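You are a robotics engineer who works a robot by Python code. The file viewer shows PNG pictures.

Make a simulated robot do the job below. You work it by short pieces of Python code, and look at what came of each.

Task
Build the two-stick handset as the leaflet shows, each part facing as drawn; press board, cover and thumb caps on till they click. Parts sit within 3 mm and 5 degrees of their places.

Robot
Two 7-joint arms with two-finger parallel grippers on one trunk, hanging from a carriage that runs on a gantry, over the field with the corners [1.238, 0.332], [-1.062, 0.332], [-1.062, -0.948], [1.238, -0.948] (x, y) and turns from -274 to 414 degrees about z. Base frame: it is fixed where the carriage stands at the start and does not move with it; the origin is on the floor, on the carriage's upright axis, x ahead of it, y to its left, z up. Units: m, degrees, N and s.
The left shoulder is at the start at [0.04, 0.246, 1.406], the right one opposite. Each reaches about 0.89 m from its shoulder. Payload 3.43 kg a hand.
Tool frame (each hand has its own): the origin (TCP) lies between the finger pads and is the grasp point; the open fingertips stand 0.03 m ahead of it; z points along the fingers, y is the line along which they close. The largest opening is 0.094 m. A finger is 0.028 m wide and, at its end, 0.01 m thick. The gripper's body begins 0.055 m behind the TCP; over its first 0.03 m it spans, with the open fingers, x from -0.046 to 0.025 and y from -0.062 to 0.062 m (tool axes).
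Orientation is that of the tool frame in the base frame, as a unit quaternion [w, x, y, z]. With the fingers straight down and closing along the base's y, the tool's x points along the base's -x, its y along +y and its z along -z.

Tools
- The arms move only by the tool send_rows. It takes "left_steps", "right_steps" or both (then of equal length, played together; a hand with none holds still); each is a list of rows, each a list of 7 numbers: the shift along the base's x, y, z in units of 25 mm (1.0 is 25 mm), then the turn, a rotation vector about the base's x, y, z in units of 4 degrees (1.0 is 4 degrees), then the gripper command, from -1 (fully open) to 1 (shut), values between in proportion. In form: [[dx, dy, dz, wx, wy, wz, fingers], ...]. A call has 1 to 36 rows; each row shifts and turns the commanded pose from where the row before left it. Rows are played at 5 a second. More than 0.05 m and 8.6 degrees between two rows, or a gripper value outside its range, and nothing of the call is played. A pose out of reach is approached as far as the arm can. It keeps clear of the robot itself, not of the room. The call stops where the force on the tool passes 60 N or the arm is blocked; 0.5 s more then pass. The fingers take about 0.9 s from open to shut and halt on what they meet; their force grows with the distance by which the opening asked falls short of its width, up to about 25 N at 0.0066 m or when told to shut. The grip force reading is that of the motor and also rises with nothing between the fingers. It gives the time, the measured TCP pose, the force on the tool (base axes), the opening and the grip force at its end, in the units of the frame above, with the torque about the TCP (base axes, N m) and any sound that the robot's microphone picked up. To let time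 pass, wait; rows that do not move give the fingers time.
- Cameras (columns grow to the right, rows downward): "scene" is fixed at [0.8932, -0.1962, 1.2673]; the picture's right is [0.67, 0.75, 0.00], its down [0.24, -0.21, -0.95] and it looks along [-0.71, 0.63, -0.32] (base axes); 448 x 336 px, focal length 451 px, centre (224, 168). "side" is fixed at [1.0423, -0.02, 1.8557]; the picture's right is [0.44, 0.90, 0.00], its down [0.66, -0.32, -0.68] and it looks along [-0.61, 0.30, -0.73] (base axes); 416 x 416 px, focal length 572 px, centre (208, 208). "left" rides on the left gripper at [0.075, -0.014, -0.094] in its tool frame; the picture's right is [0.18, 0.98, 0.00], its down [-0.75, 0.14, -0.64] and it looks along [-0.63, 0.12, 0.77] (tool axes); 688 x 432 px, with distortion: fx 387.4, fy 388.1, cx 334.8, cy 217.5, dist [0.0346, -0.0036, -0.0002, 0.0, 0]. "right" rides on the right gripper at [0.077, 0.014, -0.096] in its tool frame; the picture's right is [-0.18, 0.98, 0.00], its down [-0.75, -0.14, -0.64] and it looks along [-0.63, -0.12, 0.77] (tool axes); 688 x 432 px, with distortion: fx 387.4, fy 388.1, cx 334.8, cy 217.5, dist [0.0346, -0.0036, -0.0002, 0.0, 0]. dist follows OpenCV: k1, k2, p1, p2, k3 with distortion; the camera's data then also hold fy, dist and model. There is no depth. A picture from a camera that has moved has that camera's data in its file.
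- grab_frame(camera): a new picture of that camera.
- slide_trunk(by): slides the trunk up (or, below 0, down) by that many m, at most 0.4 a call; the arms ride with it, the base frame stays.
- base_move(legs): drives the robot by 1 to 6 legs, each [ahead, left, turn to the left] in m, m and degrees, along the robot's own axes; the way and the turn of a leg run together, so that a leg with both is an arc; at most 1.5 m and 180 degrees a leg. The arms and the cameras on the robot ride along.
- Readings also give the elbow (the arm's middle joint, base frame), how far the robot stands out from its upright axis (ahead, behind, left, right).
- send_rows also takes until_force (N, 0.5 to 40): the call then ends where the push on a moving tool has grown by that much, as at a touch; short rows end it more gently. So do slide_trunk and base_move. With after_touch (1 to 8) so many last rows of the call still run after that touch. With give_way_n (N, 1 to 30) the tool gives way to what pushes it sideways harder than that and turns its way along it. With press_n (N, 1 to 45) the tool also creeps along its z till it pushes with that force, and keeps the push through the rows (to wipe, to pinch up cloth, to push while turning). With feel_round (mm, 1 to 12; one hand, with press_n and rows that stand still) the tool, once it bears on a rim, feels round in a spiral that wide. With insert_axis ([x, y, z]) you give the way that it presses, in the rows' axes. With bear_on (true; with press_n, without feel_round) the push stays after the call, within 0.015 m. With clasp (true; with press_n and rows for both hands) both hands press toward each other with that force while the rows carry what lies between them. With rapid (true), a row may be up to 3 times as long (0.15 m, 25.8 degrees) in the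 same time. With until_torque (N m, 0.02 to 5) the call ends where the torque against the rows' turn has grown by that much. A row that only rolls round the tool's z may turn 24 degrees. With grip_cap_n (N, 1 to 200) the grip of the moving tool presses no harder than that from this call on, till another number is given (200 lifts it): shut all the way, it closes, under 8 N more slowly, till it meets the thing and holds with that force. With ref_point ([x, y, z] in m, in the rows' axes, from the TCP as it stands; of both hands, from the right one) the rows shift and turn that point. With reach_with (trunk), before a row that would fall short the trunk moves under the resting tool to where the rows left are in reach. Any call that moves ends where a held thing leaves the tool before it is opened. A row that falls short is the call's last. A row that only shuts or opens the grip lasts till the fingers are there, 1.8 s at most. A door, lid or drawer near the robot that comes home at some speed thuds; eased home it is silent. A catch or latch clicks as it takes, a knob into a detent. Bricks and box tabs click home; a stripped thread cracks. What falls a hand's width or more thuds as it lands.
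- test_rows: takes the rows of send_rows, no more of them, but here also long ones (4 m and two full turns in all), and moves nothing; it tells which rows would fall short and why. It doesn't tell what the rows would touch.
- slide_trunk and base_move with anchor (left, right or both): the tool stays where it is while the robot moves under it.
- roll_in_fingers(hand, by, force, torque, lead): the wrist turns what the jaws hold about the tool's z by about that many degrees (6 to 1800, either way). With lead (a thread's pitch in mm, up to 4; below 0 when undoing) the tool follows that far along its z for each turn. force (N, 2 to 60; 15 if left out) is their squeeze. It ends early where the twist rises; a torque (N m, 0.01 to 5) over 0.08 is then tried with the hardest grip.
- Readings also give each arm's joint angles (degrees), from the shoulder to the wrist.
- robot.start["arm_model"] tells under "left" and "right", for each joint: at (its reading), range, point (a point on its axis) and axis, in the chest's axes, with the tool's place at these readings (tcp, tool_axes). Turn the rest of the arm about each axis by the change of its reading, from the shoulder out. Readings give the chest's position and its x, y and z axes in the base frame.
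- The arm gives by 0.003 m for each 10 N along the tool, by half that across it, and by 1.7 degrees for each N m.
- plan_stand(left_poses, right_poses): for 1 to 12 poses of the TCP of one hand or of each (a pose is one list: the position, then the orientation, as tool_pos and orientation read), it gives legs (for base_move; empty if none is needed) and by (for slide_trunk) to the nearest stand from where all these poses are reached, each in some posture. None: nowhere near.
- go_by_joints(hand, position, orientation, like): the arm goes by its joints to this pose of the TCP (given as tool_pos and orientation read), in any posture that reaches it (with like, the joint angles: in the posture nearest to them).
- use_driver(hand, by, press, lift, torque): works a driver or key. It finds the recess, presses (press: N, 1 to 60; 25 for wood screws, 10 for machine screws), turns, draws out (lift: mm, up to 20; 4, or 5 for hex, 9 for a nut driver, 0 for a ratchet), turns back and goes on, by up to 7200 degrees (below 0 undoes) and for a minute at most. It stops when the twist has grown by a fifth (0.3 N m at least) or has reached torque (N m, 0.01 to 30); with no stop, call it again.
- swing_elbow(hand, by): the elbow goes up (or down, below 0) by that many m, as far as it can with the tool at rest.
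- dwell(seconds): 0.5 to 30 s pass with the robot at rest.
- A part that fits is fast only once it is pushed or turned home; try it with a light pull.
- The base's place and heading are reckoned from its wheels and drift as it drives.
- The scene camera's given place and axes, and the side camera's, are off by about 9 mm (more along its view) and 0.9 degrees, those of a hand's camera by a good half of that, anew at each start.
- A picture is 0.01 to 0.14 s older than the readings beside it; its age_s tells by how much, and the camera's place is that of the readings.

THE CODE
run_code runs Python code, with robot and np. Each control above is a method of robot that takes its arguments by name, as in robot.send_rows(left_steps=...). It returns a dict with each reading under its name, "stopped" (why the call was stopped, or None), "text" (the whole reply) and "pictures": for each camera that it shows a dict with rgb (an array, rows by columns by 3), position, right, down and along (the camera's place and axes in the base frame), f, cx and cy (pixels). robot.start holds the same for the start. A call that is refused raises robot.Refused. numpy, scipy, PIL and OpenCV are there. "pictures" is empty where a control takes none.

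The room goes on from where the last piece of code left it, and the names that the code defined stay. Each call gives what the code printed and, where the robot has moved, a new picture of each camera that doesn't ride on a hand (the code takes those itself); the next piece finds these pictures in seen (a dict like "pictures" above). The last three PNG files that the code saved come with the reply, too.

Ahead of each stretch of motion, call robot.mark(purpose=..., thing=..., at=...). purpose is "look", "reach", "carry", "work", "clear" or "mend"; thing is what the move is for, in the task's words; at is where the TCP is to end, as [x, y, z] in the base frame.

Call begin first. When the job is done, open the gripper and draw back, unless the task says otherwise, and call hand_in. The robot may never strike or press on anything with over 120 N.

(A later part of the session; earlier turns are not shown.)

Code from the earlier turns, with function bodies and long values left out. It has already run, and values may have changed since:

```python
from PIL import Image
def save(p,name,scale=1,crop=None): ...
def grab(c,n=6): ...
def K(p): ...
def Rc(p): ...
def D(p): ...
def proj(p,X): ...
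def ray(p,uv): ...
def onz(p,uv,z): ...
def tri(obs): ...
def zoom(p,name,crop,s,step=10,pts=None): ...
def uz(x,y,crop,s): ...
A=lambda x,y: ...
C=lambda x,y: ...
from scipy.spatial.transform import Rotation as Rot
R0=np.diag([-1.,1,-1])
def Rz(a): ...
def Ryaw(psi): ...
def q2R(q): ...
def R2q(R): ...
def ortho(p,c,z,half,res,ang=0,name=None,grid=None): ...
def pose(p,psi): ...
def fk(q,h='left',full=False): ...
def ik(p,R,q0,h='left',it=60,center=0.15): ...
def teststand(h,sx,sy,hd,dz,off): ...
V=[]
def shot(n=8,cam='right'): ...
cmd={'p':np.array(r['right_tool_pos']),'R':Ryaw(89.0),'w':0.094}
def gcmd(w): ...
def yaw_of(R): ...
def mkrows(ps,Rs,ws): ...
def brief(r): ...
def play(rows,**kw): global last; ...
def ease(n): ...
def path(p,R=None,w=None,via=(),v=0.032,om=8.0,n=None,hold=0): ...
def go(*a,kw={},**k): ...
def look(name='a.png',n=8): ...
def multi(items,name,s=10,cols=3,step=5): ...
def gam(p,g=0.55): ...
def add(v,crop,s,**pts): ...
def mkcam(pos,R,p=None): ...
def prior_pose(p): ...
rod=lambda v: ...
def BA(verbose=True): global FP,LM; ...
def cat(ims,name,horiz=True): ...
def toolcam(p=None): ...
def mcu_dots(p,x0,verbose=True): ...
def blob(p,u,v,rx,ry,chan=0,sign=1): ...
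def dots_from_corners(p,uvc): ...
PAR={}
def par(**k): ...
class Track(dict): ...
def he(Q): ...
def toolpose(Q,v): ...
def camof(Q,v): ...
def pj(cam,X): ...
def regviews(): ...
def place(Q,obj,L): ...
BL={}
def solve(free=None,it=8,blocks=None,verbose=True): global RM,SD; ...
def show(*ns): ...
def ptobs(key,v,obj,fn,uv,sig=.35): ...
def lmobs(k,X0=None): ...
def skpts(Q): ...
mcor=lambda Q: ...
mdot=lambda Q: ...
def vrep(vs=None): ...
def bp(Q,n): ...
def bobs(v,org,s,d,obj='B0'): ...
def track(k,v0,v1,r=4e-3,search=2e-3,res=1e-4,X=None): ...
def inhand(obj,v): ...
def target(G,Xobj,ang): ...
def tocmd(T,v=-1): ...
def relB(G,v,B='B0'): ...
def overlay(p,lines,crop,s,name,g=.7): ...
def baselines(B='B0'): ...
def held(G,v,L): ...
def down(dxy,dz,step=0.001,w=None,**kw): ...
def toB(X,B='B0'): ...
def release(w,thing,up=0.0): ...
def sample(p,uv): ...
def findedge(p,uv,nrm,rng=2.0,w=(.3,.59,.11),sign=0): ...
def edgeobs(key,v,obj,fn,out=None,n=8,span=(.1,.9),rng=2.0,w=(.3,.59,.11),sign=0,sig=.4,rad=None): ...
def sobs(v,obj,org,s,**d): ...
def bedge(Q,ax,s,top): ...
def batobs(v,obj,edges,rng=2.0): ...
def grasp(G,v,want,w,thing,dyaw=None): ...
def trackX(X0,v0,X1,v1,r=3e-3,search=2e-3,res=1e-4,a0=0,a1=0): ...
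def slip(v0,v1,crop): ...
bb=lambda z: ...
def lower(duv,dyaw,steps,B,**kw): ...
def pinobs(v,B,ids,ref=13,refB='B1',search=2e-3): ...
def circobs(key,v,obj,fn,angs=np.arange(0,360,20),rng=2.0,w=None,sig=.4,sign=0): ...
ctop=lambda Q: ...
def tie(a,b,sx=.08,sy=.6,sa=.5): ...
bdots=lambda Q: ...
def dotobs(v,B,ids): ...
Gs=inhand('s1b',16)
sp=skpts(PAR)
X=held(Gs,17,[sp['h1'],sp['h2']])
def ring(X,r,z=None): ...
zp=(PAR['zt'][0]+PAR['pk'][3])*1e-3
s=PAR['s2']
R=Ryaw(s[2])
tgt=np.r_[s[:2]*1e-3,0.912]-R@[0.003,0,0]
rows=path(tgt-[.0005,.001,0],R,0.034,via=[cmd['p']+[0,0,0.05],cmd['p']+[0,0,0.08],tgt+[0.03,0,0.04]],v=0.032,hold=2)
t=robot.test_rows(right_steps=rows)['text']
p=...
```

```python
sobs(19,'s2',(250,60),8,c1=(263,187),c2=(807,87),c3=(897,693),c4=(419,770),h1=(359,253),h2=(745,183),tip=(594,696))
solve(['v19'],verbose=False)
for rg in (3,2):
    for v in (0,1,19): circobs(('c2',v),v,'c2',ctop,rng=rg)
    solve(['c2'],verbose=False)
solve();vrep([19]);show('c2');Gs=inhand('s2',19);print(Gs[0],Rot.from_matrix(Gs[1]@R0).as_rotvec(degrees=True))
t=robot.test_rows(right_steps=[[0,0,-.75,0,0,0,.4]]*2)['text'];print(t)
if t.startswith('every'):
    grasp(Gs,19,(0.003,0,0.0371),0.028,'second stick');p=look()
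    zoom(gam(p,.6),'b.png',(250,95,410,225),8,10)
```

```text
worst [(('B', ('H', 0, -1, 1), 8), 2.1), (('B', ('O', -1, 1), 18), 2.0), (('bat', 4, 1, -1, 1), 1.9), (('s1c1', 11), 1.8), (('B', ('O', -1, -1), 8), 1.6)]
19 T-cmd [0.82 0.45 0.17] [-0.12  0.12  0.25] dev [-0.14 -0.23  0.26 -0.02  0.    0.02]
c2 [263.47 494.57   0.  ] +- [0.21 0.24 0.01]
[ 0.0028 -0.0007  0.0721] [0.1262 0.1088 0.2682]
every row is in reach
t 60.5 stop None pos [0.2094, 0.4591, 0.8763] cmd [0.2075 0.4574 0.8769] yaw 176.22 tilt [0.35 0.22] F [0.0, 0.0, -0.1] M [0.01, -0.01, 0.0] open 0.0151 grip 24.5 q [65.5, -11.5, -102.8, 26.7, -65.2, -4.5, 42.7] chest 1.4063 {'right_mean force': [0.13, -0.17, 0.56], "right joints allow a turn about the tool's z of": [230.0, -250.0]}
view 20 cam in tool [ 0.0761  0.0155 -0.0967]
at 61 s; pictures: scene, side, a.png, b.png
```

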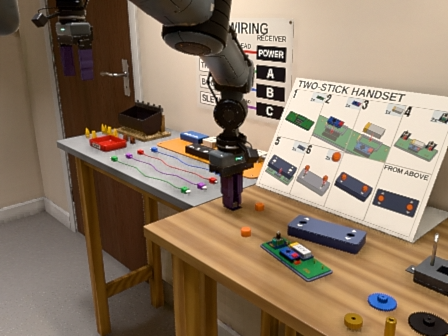

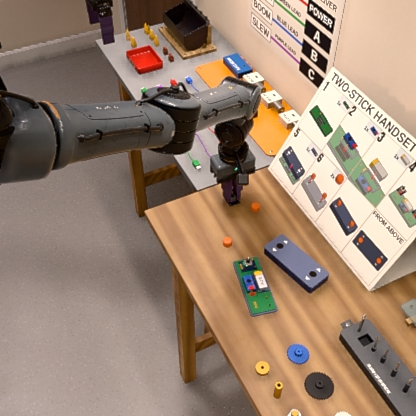

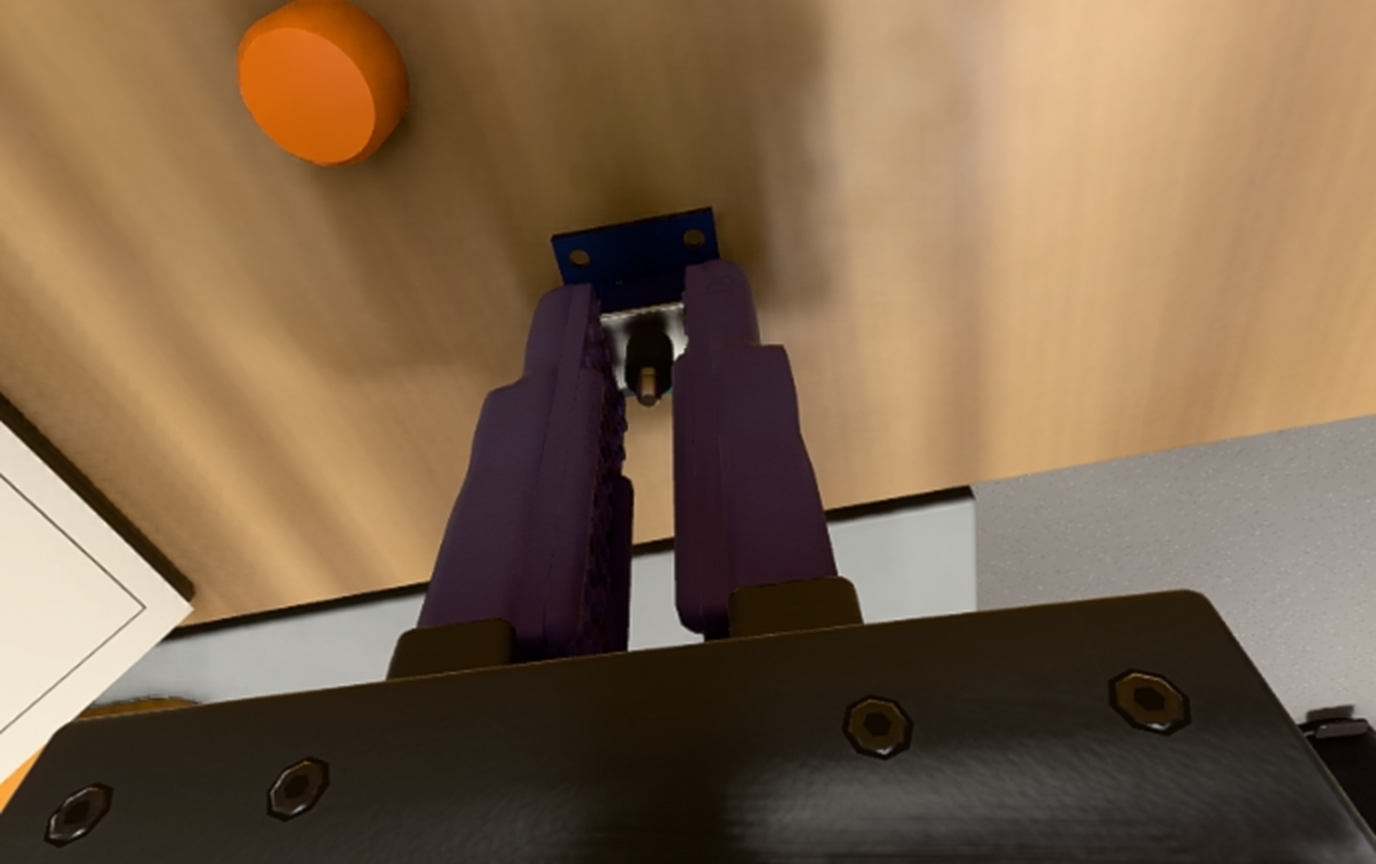

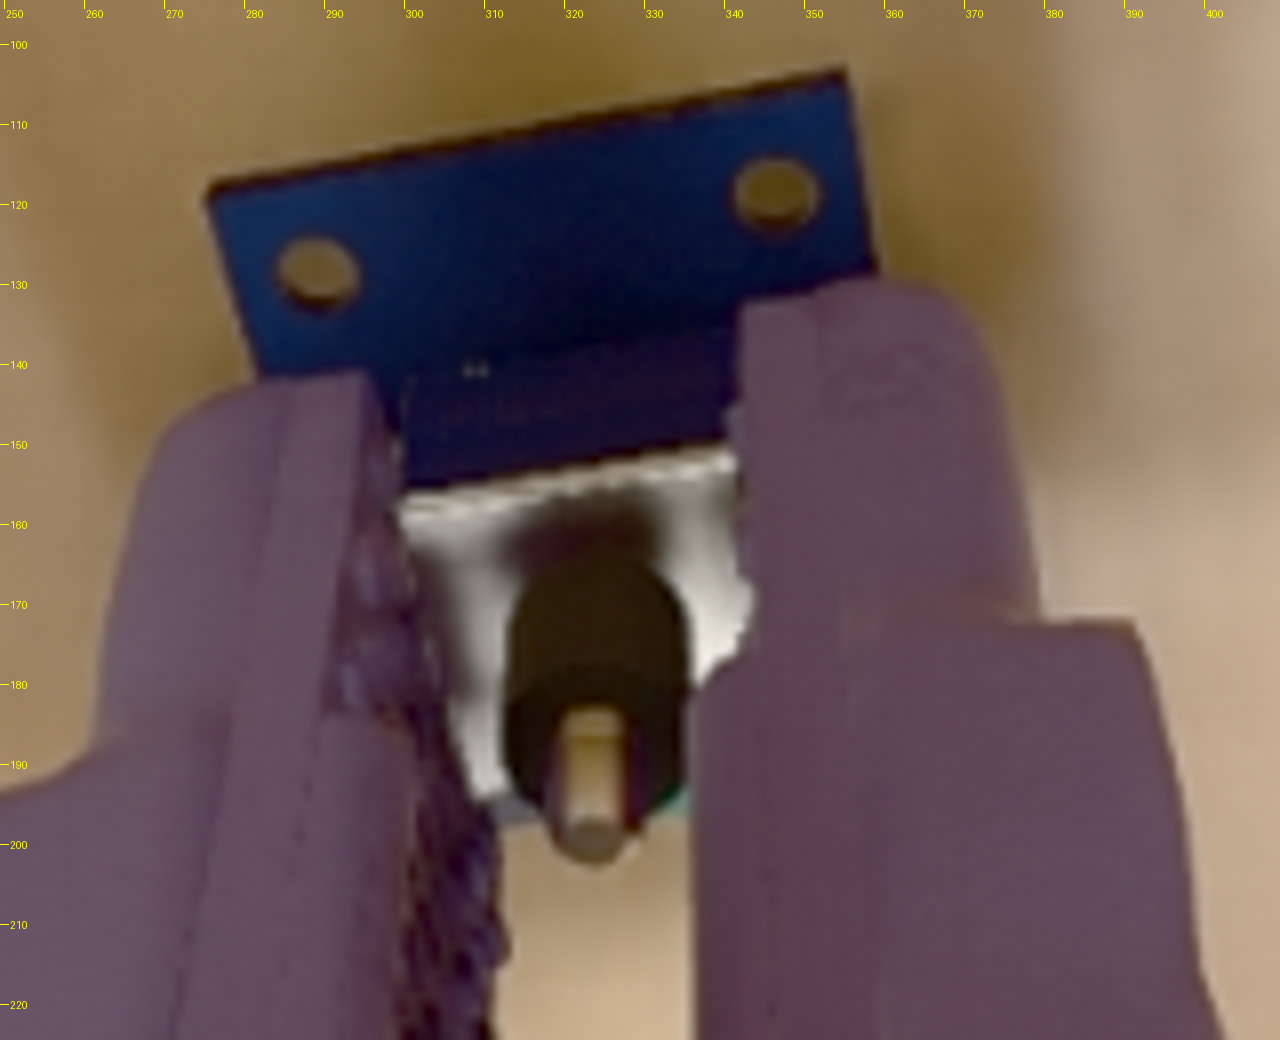

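```python
solve(verbose=False);par(s2b=(PAR['s2'],5));tie('s2','s2b')
sobs(20,'s2b',(250,95),8,c1=(201,199),c2=(849,85),h1=(318,276),h2=(776,196),tip=(593,842))
for rg in (3,1.5): solve(['v20','s2b'],verbose=False);circobs(('c2',20),20,'c2',ctop,rng=rg)
solve();vrep([20]);Gs=inhand('s2b',20);print(Gs[0],Rot.from_matrix(Gs[1]@R0).as_rotvec(degrees=True))
B=PAR['B3']
T=target((Gs[0],R0),place(PAR,'B3',(PAR['pk'][0],0,PAR['pk'][3]+16))[0],B[2]-90);pc=T[0]-[.0006,.0005,0]
robot.mark(purpose='carry',thing='second stick',at=T[0].tolist())
rows=path(pc,T[1],via=[cmd['p']+[0,0,0.08],pc+[-0.01,0,0.06]],v=0.036,hold=2)
tr=cmd['p']+np.cumsum(np.array(rows)[:,:3],0)*.025;print(tr.round(3).tolist())
t=robot.test_rows(right_steps=rows)['text'];print(len(rows),t,np.sum(rows,0)[5]*4)
if t.startswith('every') and tr[(tr[:,0]>.33)&(tr[:,0]<.45),2].min()>.928:
    play(rows);p=look();solve(verbose=False);overlay(V[-1]['c'],baselines('B3')[4:],(20,60,400,280),4,'b.png')
```

```text
worst [(('B', ('H', 0, -1, 1), 8), 2.1), (('B', ('O', -1, 1), 18), 2.0), (('bat', 4, 1, -1, 1), 1.9), (('s1c1', 11), 1.8), (('B', ('O', -1, -1), 8), 1.6)]
20 T-cmd [ 1.07  0.91 -0.08] [ 0.17 -0.28  0.39] dev [-0.18 -0.11  0.04 -0.01  0.   -0.  ]
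[ 0.0026 -0.      0.0369] [-0.1896 -0.2723 -0.0863]
[[0.208, 0.457, 0.881], [0.211, 0.456, 0.891], [0.221, 0.453, 0.905], [0.239, 0.448, 0.917], [0.262, 0.441, 0.927], [0.289, 0.432, 0.935], [0.318, 0.423, 0.941], [0.349, 0.413, 0.944], [0.38, 0.404, 0.945], [0.41, 0.395, 0.944], [0.438, 0.386, 0.941], [0.463, 0.379, 0.936], [0.483, 0.373, 0.929], [0.497, 0.369, 0.919], [0.503, 0.368, 0.91], [0.504, 0.368, 0.906], [0.504, 0.368, 0.906], [0.504, 0.368, 0.906]]
18 every row is in reach 81.54684051101466
t 64.2 stop None pos [0.5052, 0.3668, 0.9054] cmd [0.5041 0.3678 0.9065] yaw -102.66 tilt [-0.11 -0.23] F [-1.0, 0.0, 0.5] M [0.02, 0.02, 0.03] open 0.015 grip 25.0 q [78.8, 43.5, -117.9, 89.2, -54.3, -7.4, -33.1] chest 1.4063 {'right_mean force': [0.21, 0.33, -0.19], "right joints allow a turn about the tool's z of": [220.0, -150.0]}
view 21 cam in tool [ 0.0786  0.0125 -0.0963]
at 64 s; pictures: scene, side, a.png, b.png
```

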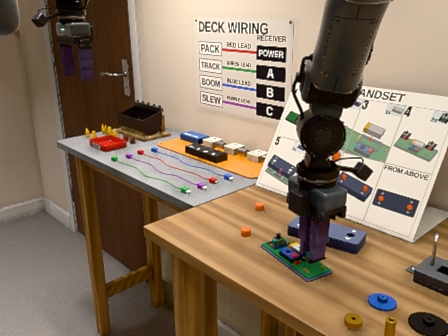

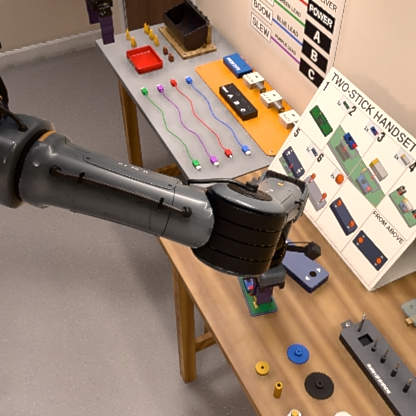

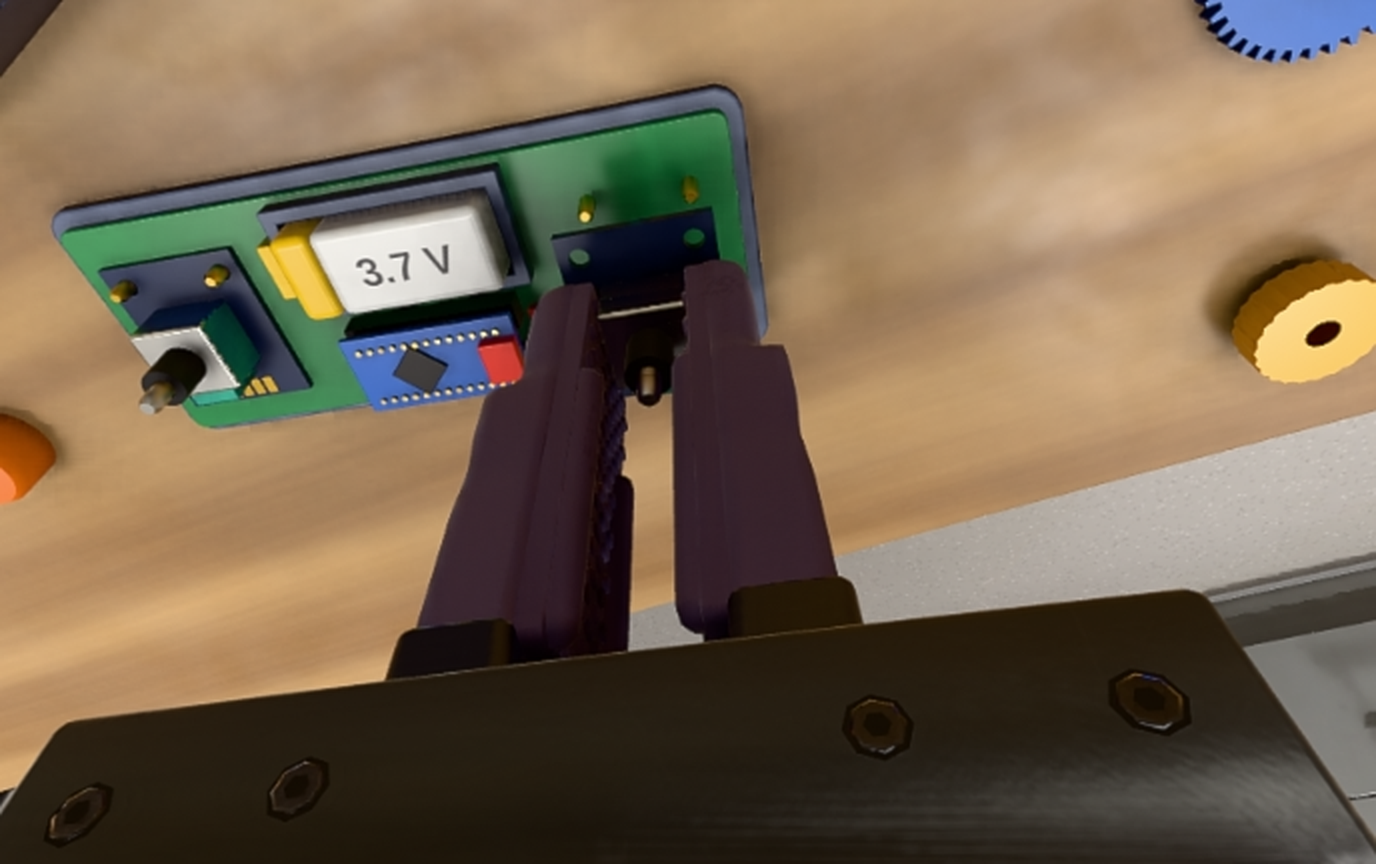

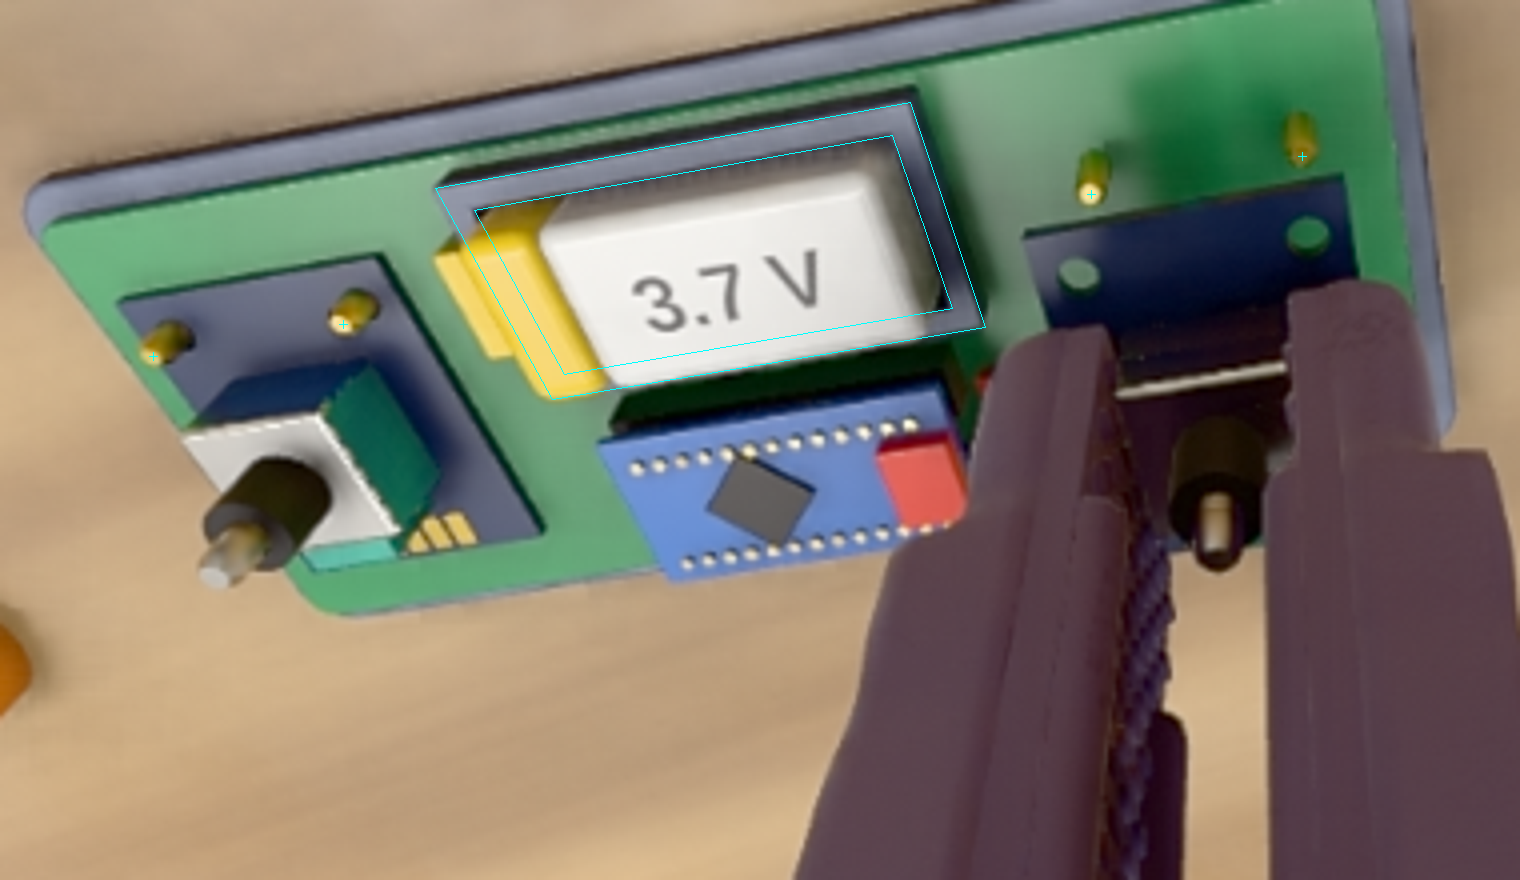

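```python
print(pinobs(21,'B3',(1,2,3)));solve(['v21'],verbose=False);print(dotobs(21,'B3',list(range(9))+list(range(13,26))));solve();vrep([21])
Gs=inhand('s2b',20);sp=skpts(PAR);X=toB(held(Gs,21,[sp['h1'],sp['h2']]),'B3');Pn=np.array([bp(PAR,('P',i)) for i in (3,4)]);e=Pn-X;print(e,relB(Gs,21,'B3'))
if np.abs(e[:,:2]).max()<1.2:
    robot.mark(purpose='carry',thing='second stick',at=[0.5047,0.368,0.8837])
    r=lower(e.mean(0)[:2]+[0,.1],np.degrees((e[1,1]-e[0,1])/21)*.7,[2,4,4,3,1.5,1.5,1.5,1.5,1.5,1.5,1,1,1],'B3',until_force=3);p=look()
    zoom(gam(p,.6),'b.png',(235,70,425,215),7,10)
```

```text
[array([-12.2,   2.1]), array([-0.5, -0.1]), array([-0.4, -0.1])]
(array([-0.024 ,  0.0722]), np.int64(22))
worst [(('B', ('P', 1), 21), 33.3), (('B', ('H', 0, -1, 1), 8), 2.1), (('B', ('O', -1, 1), 18), 2.0), (('bat', 4, 1, -1, 1), 1.9), (('s1c1', 11), 1.8)]
21 T-cmd [ 0.55 -0.04 -1.07] [-0.19  0.08 -0.05] dev [ 0.08 -0.09 -0.15 -0.   -0.01 -0.01]
[[ -0.0595   0.6911 -16.3546]
 [ -0.0408   0.6828 -16.4105]] (array([50.0557, -0.7052, 28.5037]), array([ -0.2506,  -0.4905, -89.9775]))
t 67.2 stop stopped in row 13 (right hand): the force on the tool changed by as much as was asked; the commanded pose now lies on the row's line, as far along as the tool got pos [0.5057, 0.3705, 0.8838] cmd [0.5042 0.3686 0.8815] yaw -102.66 tilt [-0.11 -0.23] F [-0.6, 0.1, 0.7] M [-0.02, -0.07, 0.01] open 0.015 grip 24.9 q [76.2, 41.9, -118.1, 85.6, -52.1, -7.3, -34.5] chest 1.4063 {"right joints allow a turn about the tool's z of": [220.0, -150.0], 'stopped in row 13 (right hand)': "the force on the tool changed by as much as was asked; the commanded pose now lies on the row's line, as far along as the tool got"}
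view 22 cam in tool [ 0.0754  0.015  -0.0958]
at 67 s; pictures: scene, side, a.png, b.png
```

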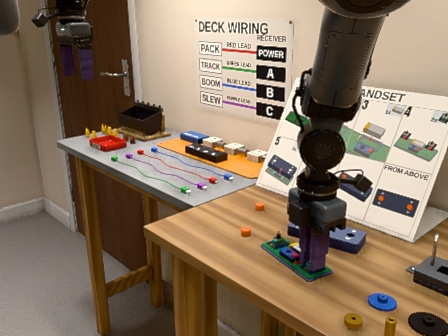

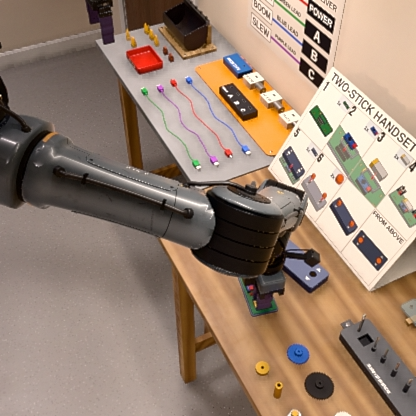

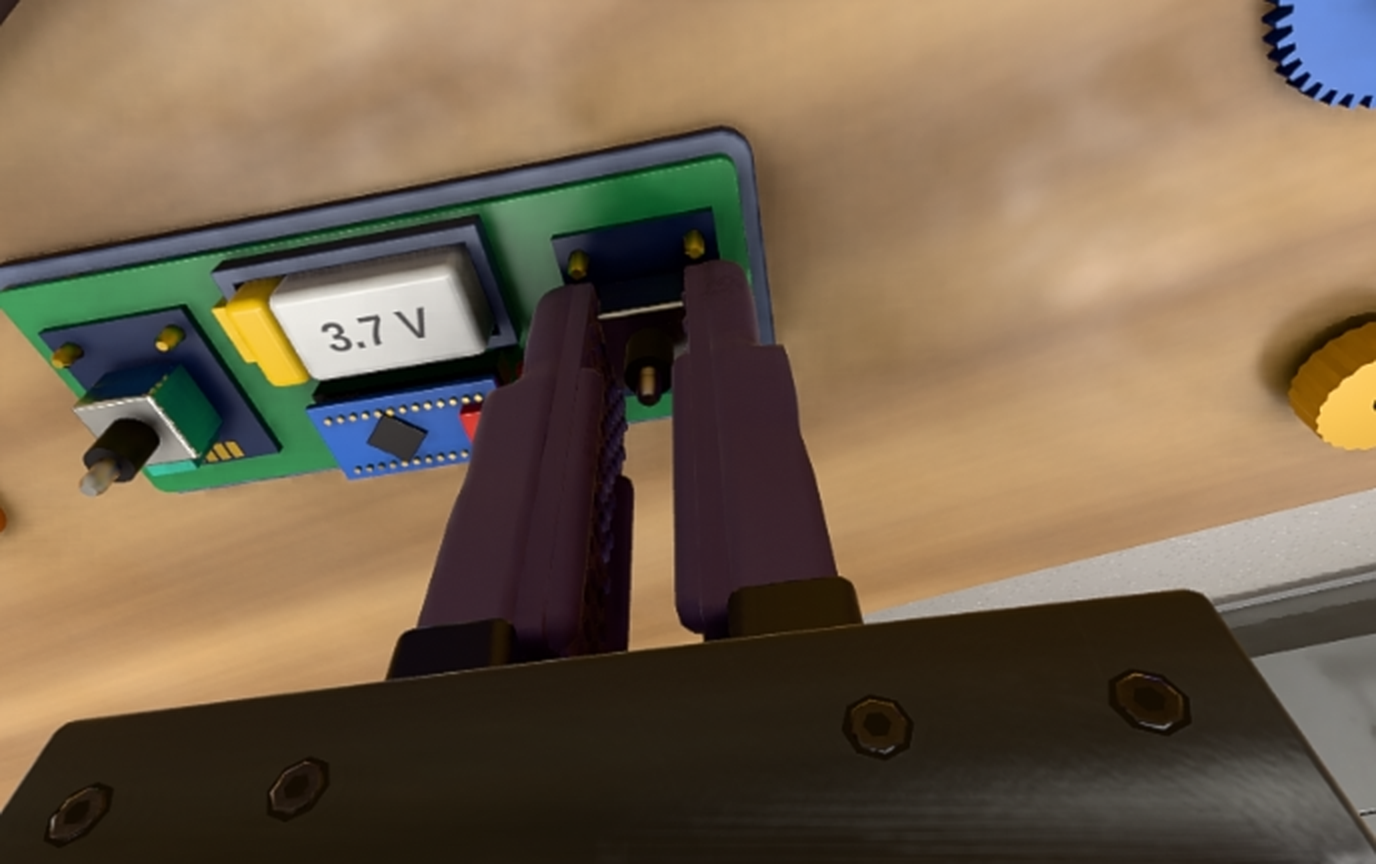

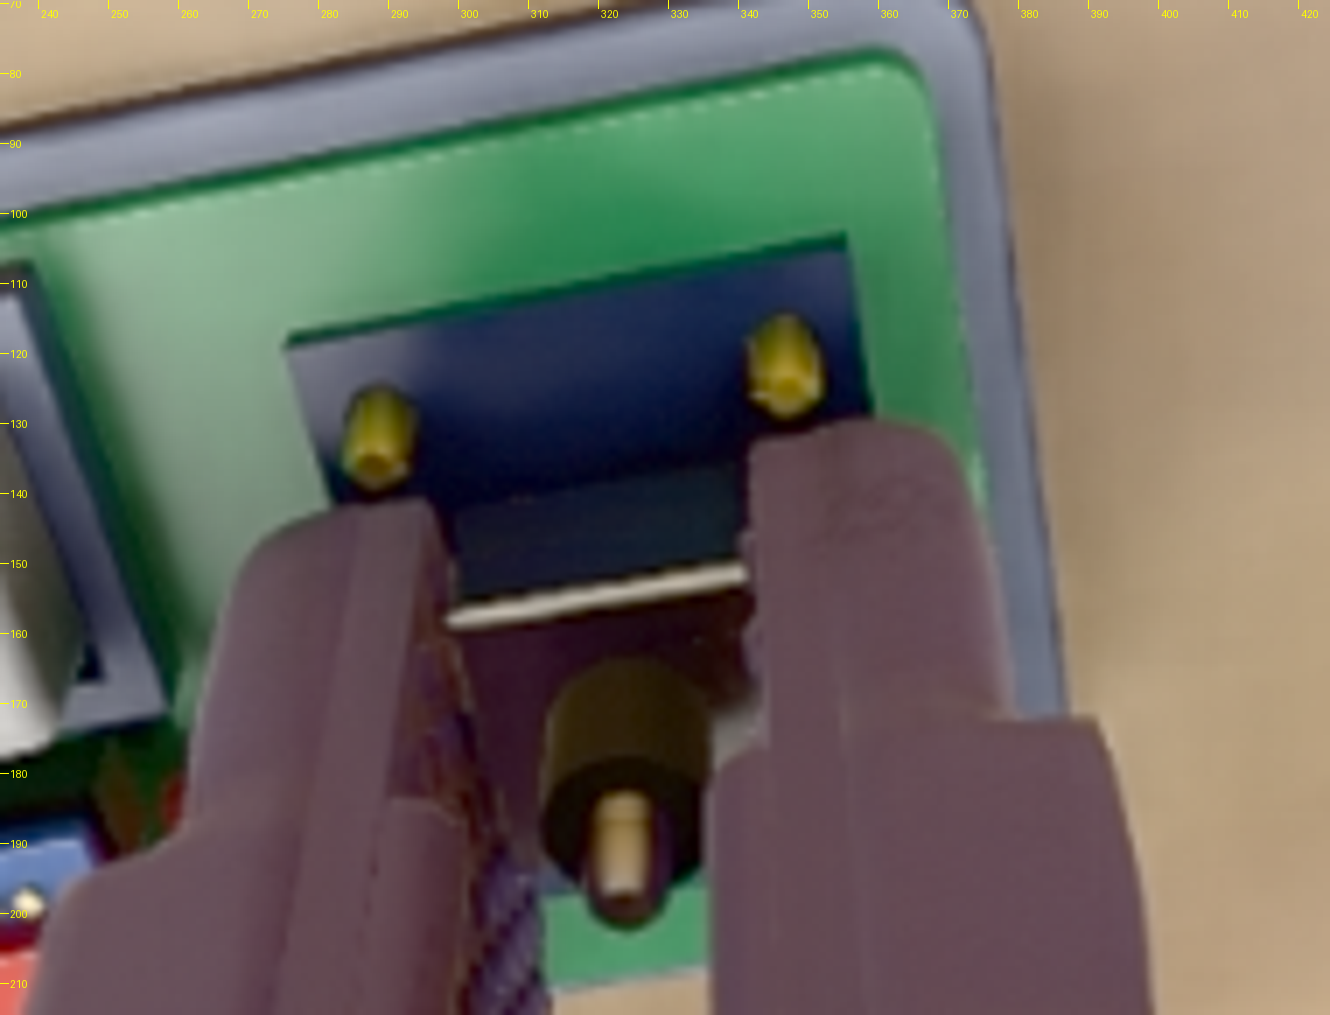

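```python
BL.pop(('B',('P',1),21));solve(verbose=False)
par(B4=(PAR['B3'],5));BL[('tie','B3','B4')]=lambda Q:(Q['B4']-Q['B3'])/[.2,.2,.15]
bobs(22,(235,70),7,{('P',3):(374,465),('P',4):(787,391),('O',1,-1):(169,713),('I',1,-1):(105,677),('O',1,1):(18,291),('o',1,1):(32,258)},'B4')
solve(['v22','B4'],verbose=False);print(pinobs(22,'B4',(2,)),dotobs(22,'B4',list(range(9))+list(range(13,25))));solve();print(relB(inhand('s2b',20),22,'B4'));show('B4')
par(C0=([451,480,13.5],20),cv=([50,27,15,22,4.8,8],[2,5,3,3,2,2]))
def cvp(Q,n):
    hx,z,y0,y1,hw,r=Q['cv'];sx,sy,k=n
    return (sx*hx,0,z) if sy==0 else (sx*hx+k*hw,sy*(y0 if k else y1),z)
def cobs(v,obj,org,s,d,sig=.6):
    for n,(x,y) in d.items(): ptobs(('C',n,v),v,obj,lambda Q,n=n:cvp(Q,n),uz(x,y,org,s),sig)
cobs(0,'C0',(0,0),2,{(-1,0,0):(221,336),(1,0,0):(88,397)})
cobs(7,'C0',(0,0),2,{(1,0,0):(1213,172),(1,-1,0):(1120,225),(1,-1,-1):(1146,192),(1,-1,1):(1156,225),(1,1,0):(1319,116),(1,1,-1):(1280,118),(1,1,1):(1287,155)})
cobs(8,'C0',(0,0),2,{(1,-1,0):(1301,363),(1,-1,-1):(1342,321),(1,-1,1):(1352,362)})
cobs(13,'C0',(0,0),2,{(-1,-1,0):(207,114),(-1,-1,-1):(145,94),(-1,-1,1):(184,54)})
cobs(14,'C0',(0,0),2,{(-1,-1,0):(158,168),(-1,-1,-1):(89,148),(-1,-1,1):(130,104)})
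solve(['C0','cv']);show('C0','cv')
C=PAR['C0'];z=(PAR['zt'][0]+PAR['cv'][1])*1e-3
cat([ortho(V[v]['c'],C[:2]*1e-3,z,(0.095,0.05),0.00015,C[2],None,0.01) for v in (0,7)],'a.png',False)
im=Image.fromarray(V[0]['rgb']).crop((180,220,360,345)).rotate(180);im.resize((im.width*7,im.height*7),Image.BICUBIC).save('b.png')
```

```text
[array([0.7, 1.1])] (array([0.4289, 0.7479]), np.int64(19))
worst [(('B', ('H', 0, -1, 1), 8), 2.1), (('bat', 4, 1, -1, 1), 1.9), (('B', ('O', -1, 1), 18), 1.9), (('s1c1', 11), 1.8), (('B', ('O', 1, 1), 22), 1.8)]
(array([49.9099,  0.0255,  6.8073]), array([ -0.2811,  -0.45  , -90.4442]))
B4 [456.68 382.02 -12.16] +- [0.29 0.3  0.11]
worst [(('C', (1, 0, 0), 7), 1.3), (('C', (-1, -1, -1), 13), 0.8), (('C', (1, 0, 0), 0), 0.8), (('C', (-1, -1, 1), 14), 0.7), (('C', (1, -1, -1), 8), 0.7)]
C0 [450.46 488.3   13.24] +- [0.07 0.13 0.08]
cv [50.23 23.15 14.82 22.14  5.28  8.  ] +- [0.3  0.37 0.08 0.1  0.09 2.  ]
at 67 s; pictures: a.png, b.png
```

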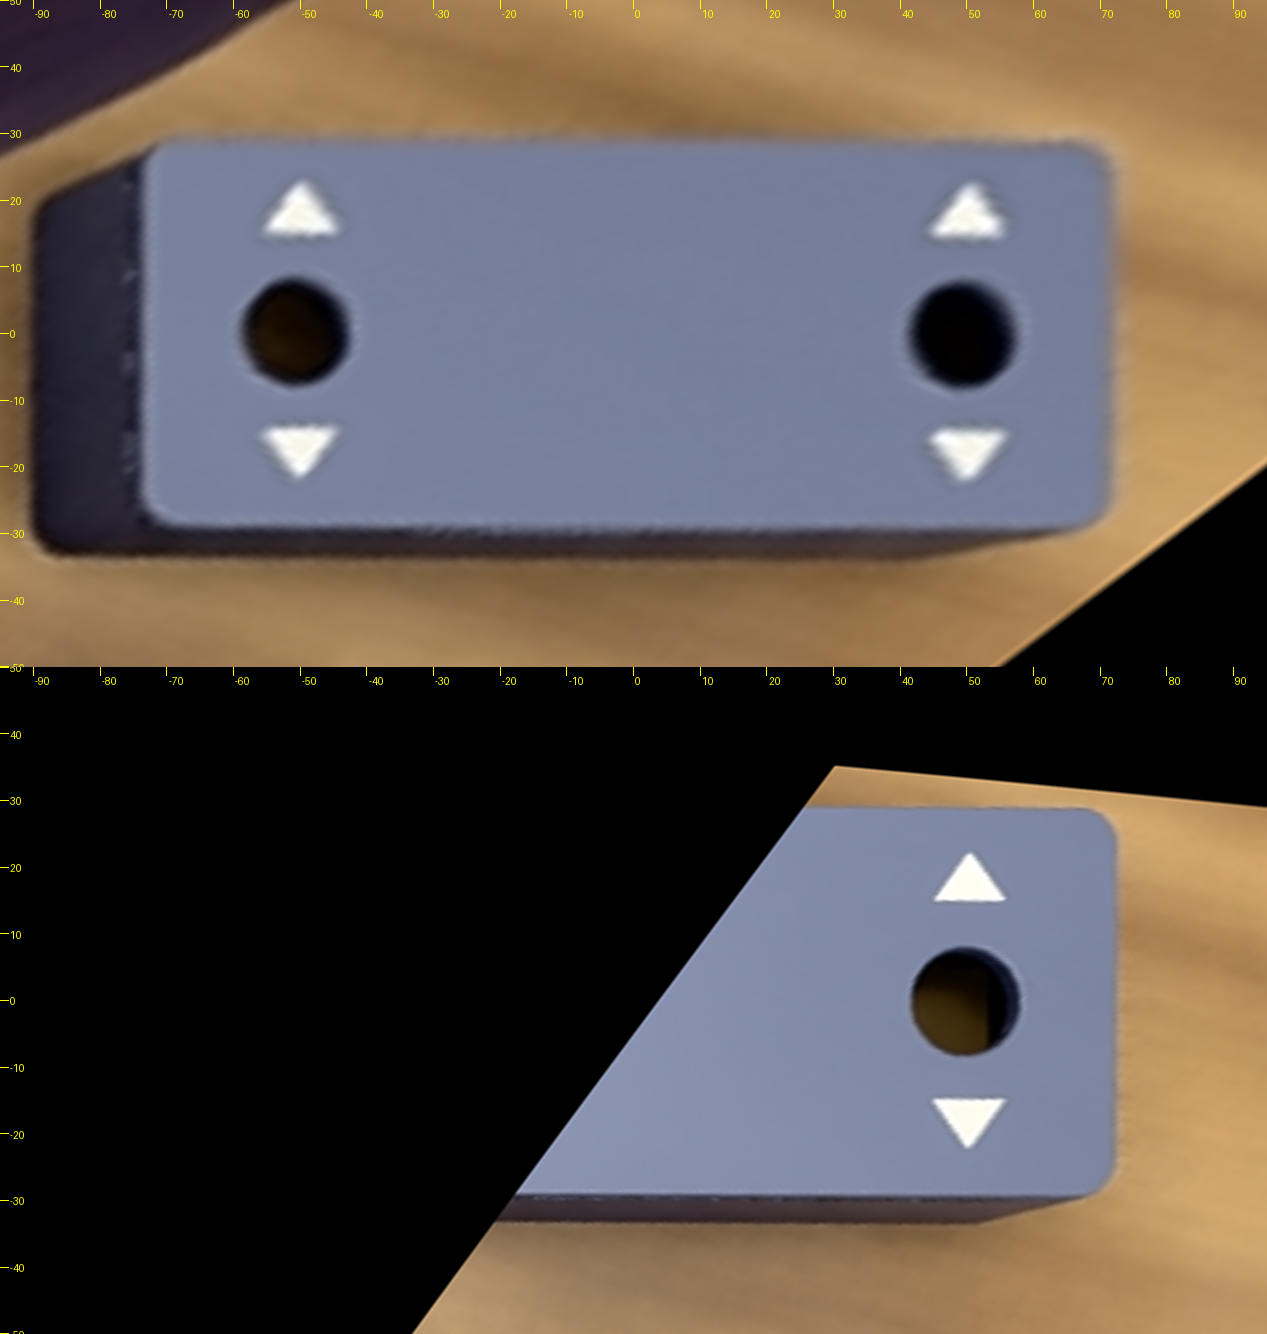

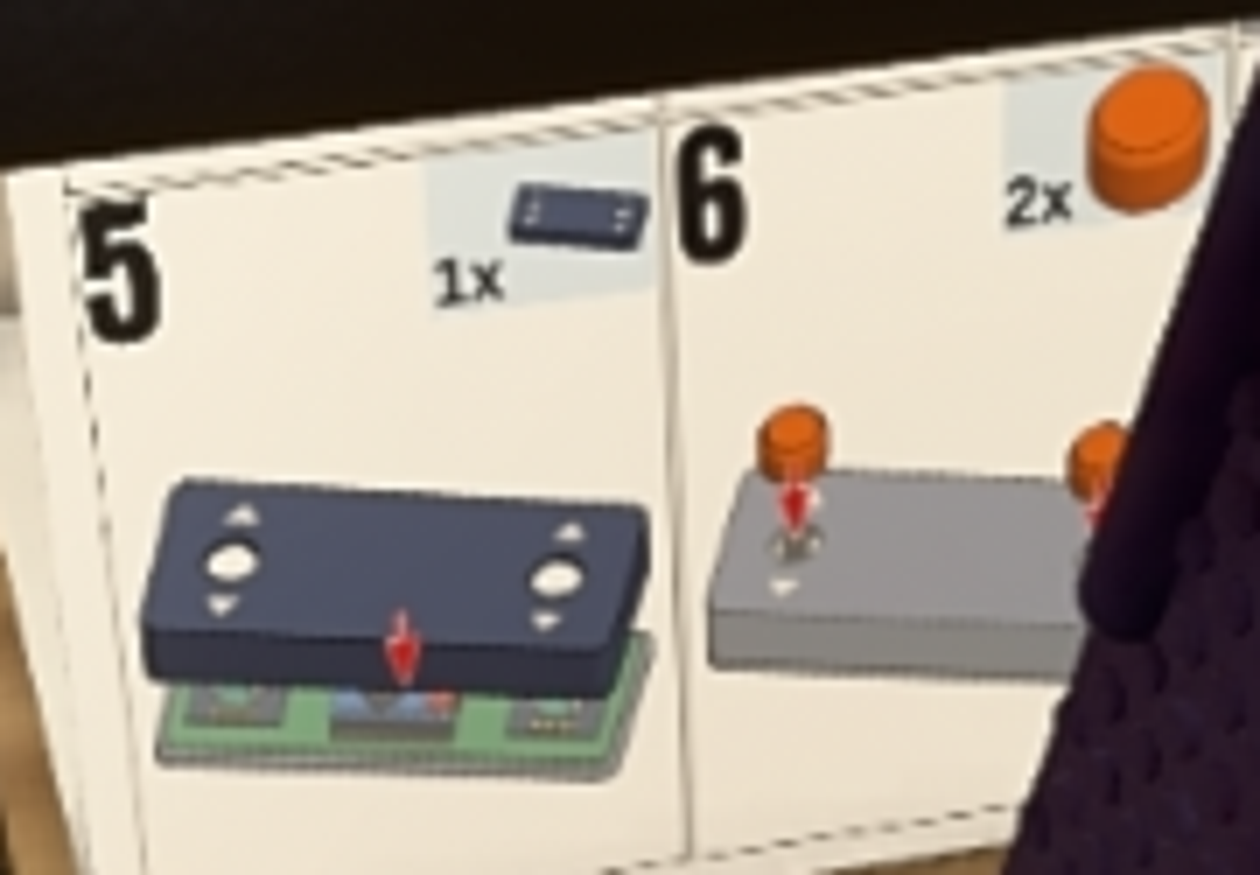

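```python
release(0.024,'second stick')
R=Ryaw(C[2]-180);tgt=np.r_[C[:2]*1e-3,0.925]
robot.mark(purpose='reach',thing='cover',at=tgt.tolist())
rows=path(tgt-[.0007,.0005,0],R,0.078,via=[cmd['p']+[0,0,0.045],cmd['p']+[0,0,0.065],tgt+[0,0,0.02]],v=0.032,hold=2)
t=robot.test_rows(right_steps=rows)['text'];print(len(rows),t,np.sum(rows,0)[5]*4);print(np.cumsum(np.array(rows)[:6,:6],0)*[25,25,25,4,4,4])
if t.startswith('every'):
    play(rows);p=look();solve(verbose=False);overlay(V[-1]['c'],baselines('B4')[4:],(440,0,688,300),5,'b.png')
```

```text
t 68.2 stop None pos [0.5057, 0.3705, 0.8838] cmd [0.5042 0.3686 0.8838] yaw -102.66 tilt [-0.11 -0.23] F [-0.2, -0.5, -0.8] M [-0.03, 0.0, 0.03] open 0.0239 grip 0.0 q [76.2, 41.9, -118.1, 85.6, -52.1, -7.3, -34.5] chest 1.4063 {'right_mean force': [-0.21, -0.02, 0.01], "right joints allow a turn about the tool's z of": [220.0, -150.0]}
16 every row is in reach -64.13105724846307
[[ -0.0006   0.0013   2.4953   0.       0.       0.    ]
 [ -0.0347   0.0773   9.4813   0.       0.       0.    ]
 [ -0.3808   0.8482  20.171    0.       0.       0.    ]
 [ -2.081    4.6329  33.1754   0.       0.      -1.6529]
 [ -6.5726  14.6205  44.5692   0.       0.      -6.6114]
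 [-13.142   29.2067  51.4228   0.       0.     -13.884 ]]
t 71.4 stop None pos [0.4508, 0.4878, 0.9251] cmd [0.4498 0.4878 0.925 ] yaw -166.79 tilt [ 0.01 -0.11] F [0.0, -0.9, 0.2] M [0.02, 0.01, 0.02] open 0.0783 grip 0.1 q [73.3, 24.4, -101.6, 55.7, -66.3, -2.3, 18.1] chest 1.4063 {'right_mean force': [-0.17, 0.15, -0.08], "right joints allow a turn about the tool's z of": [170.0, -210.0]}
view 23 cam in tool [ 0.0771  0.0131 -0.0966]
at 71 s; pictures: scene, side, a.png, b.png
```

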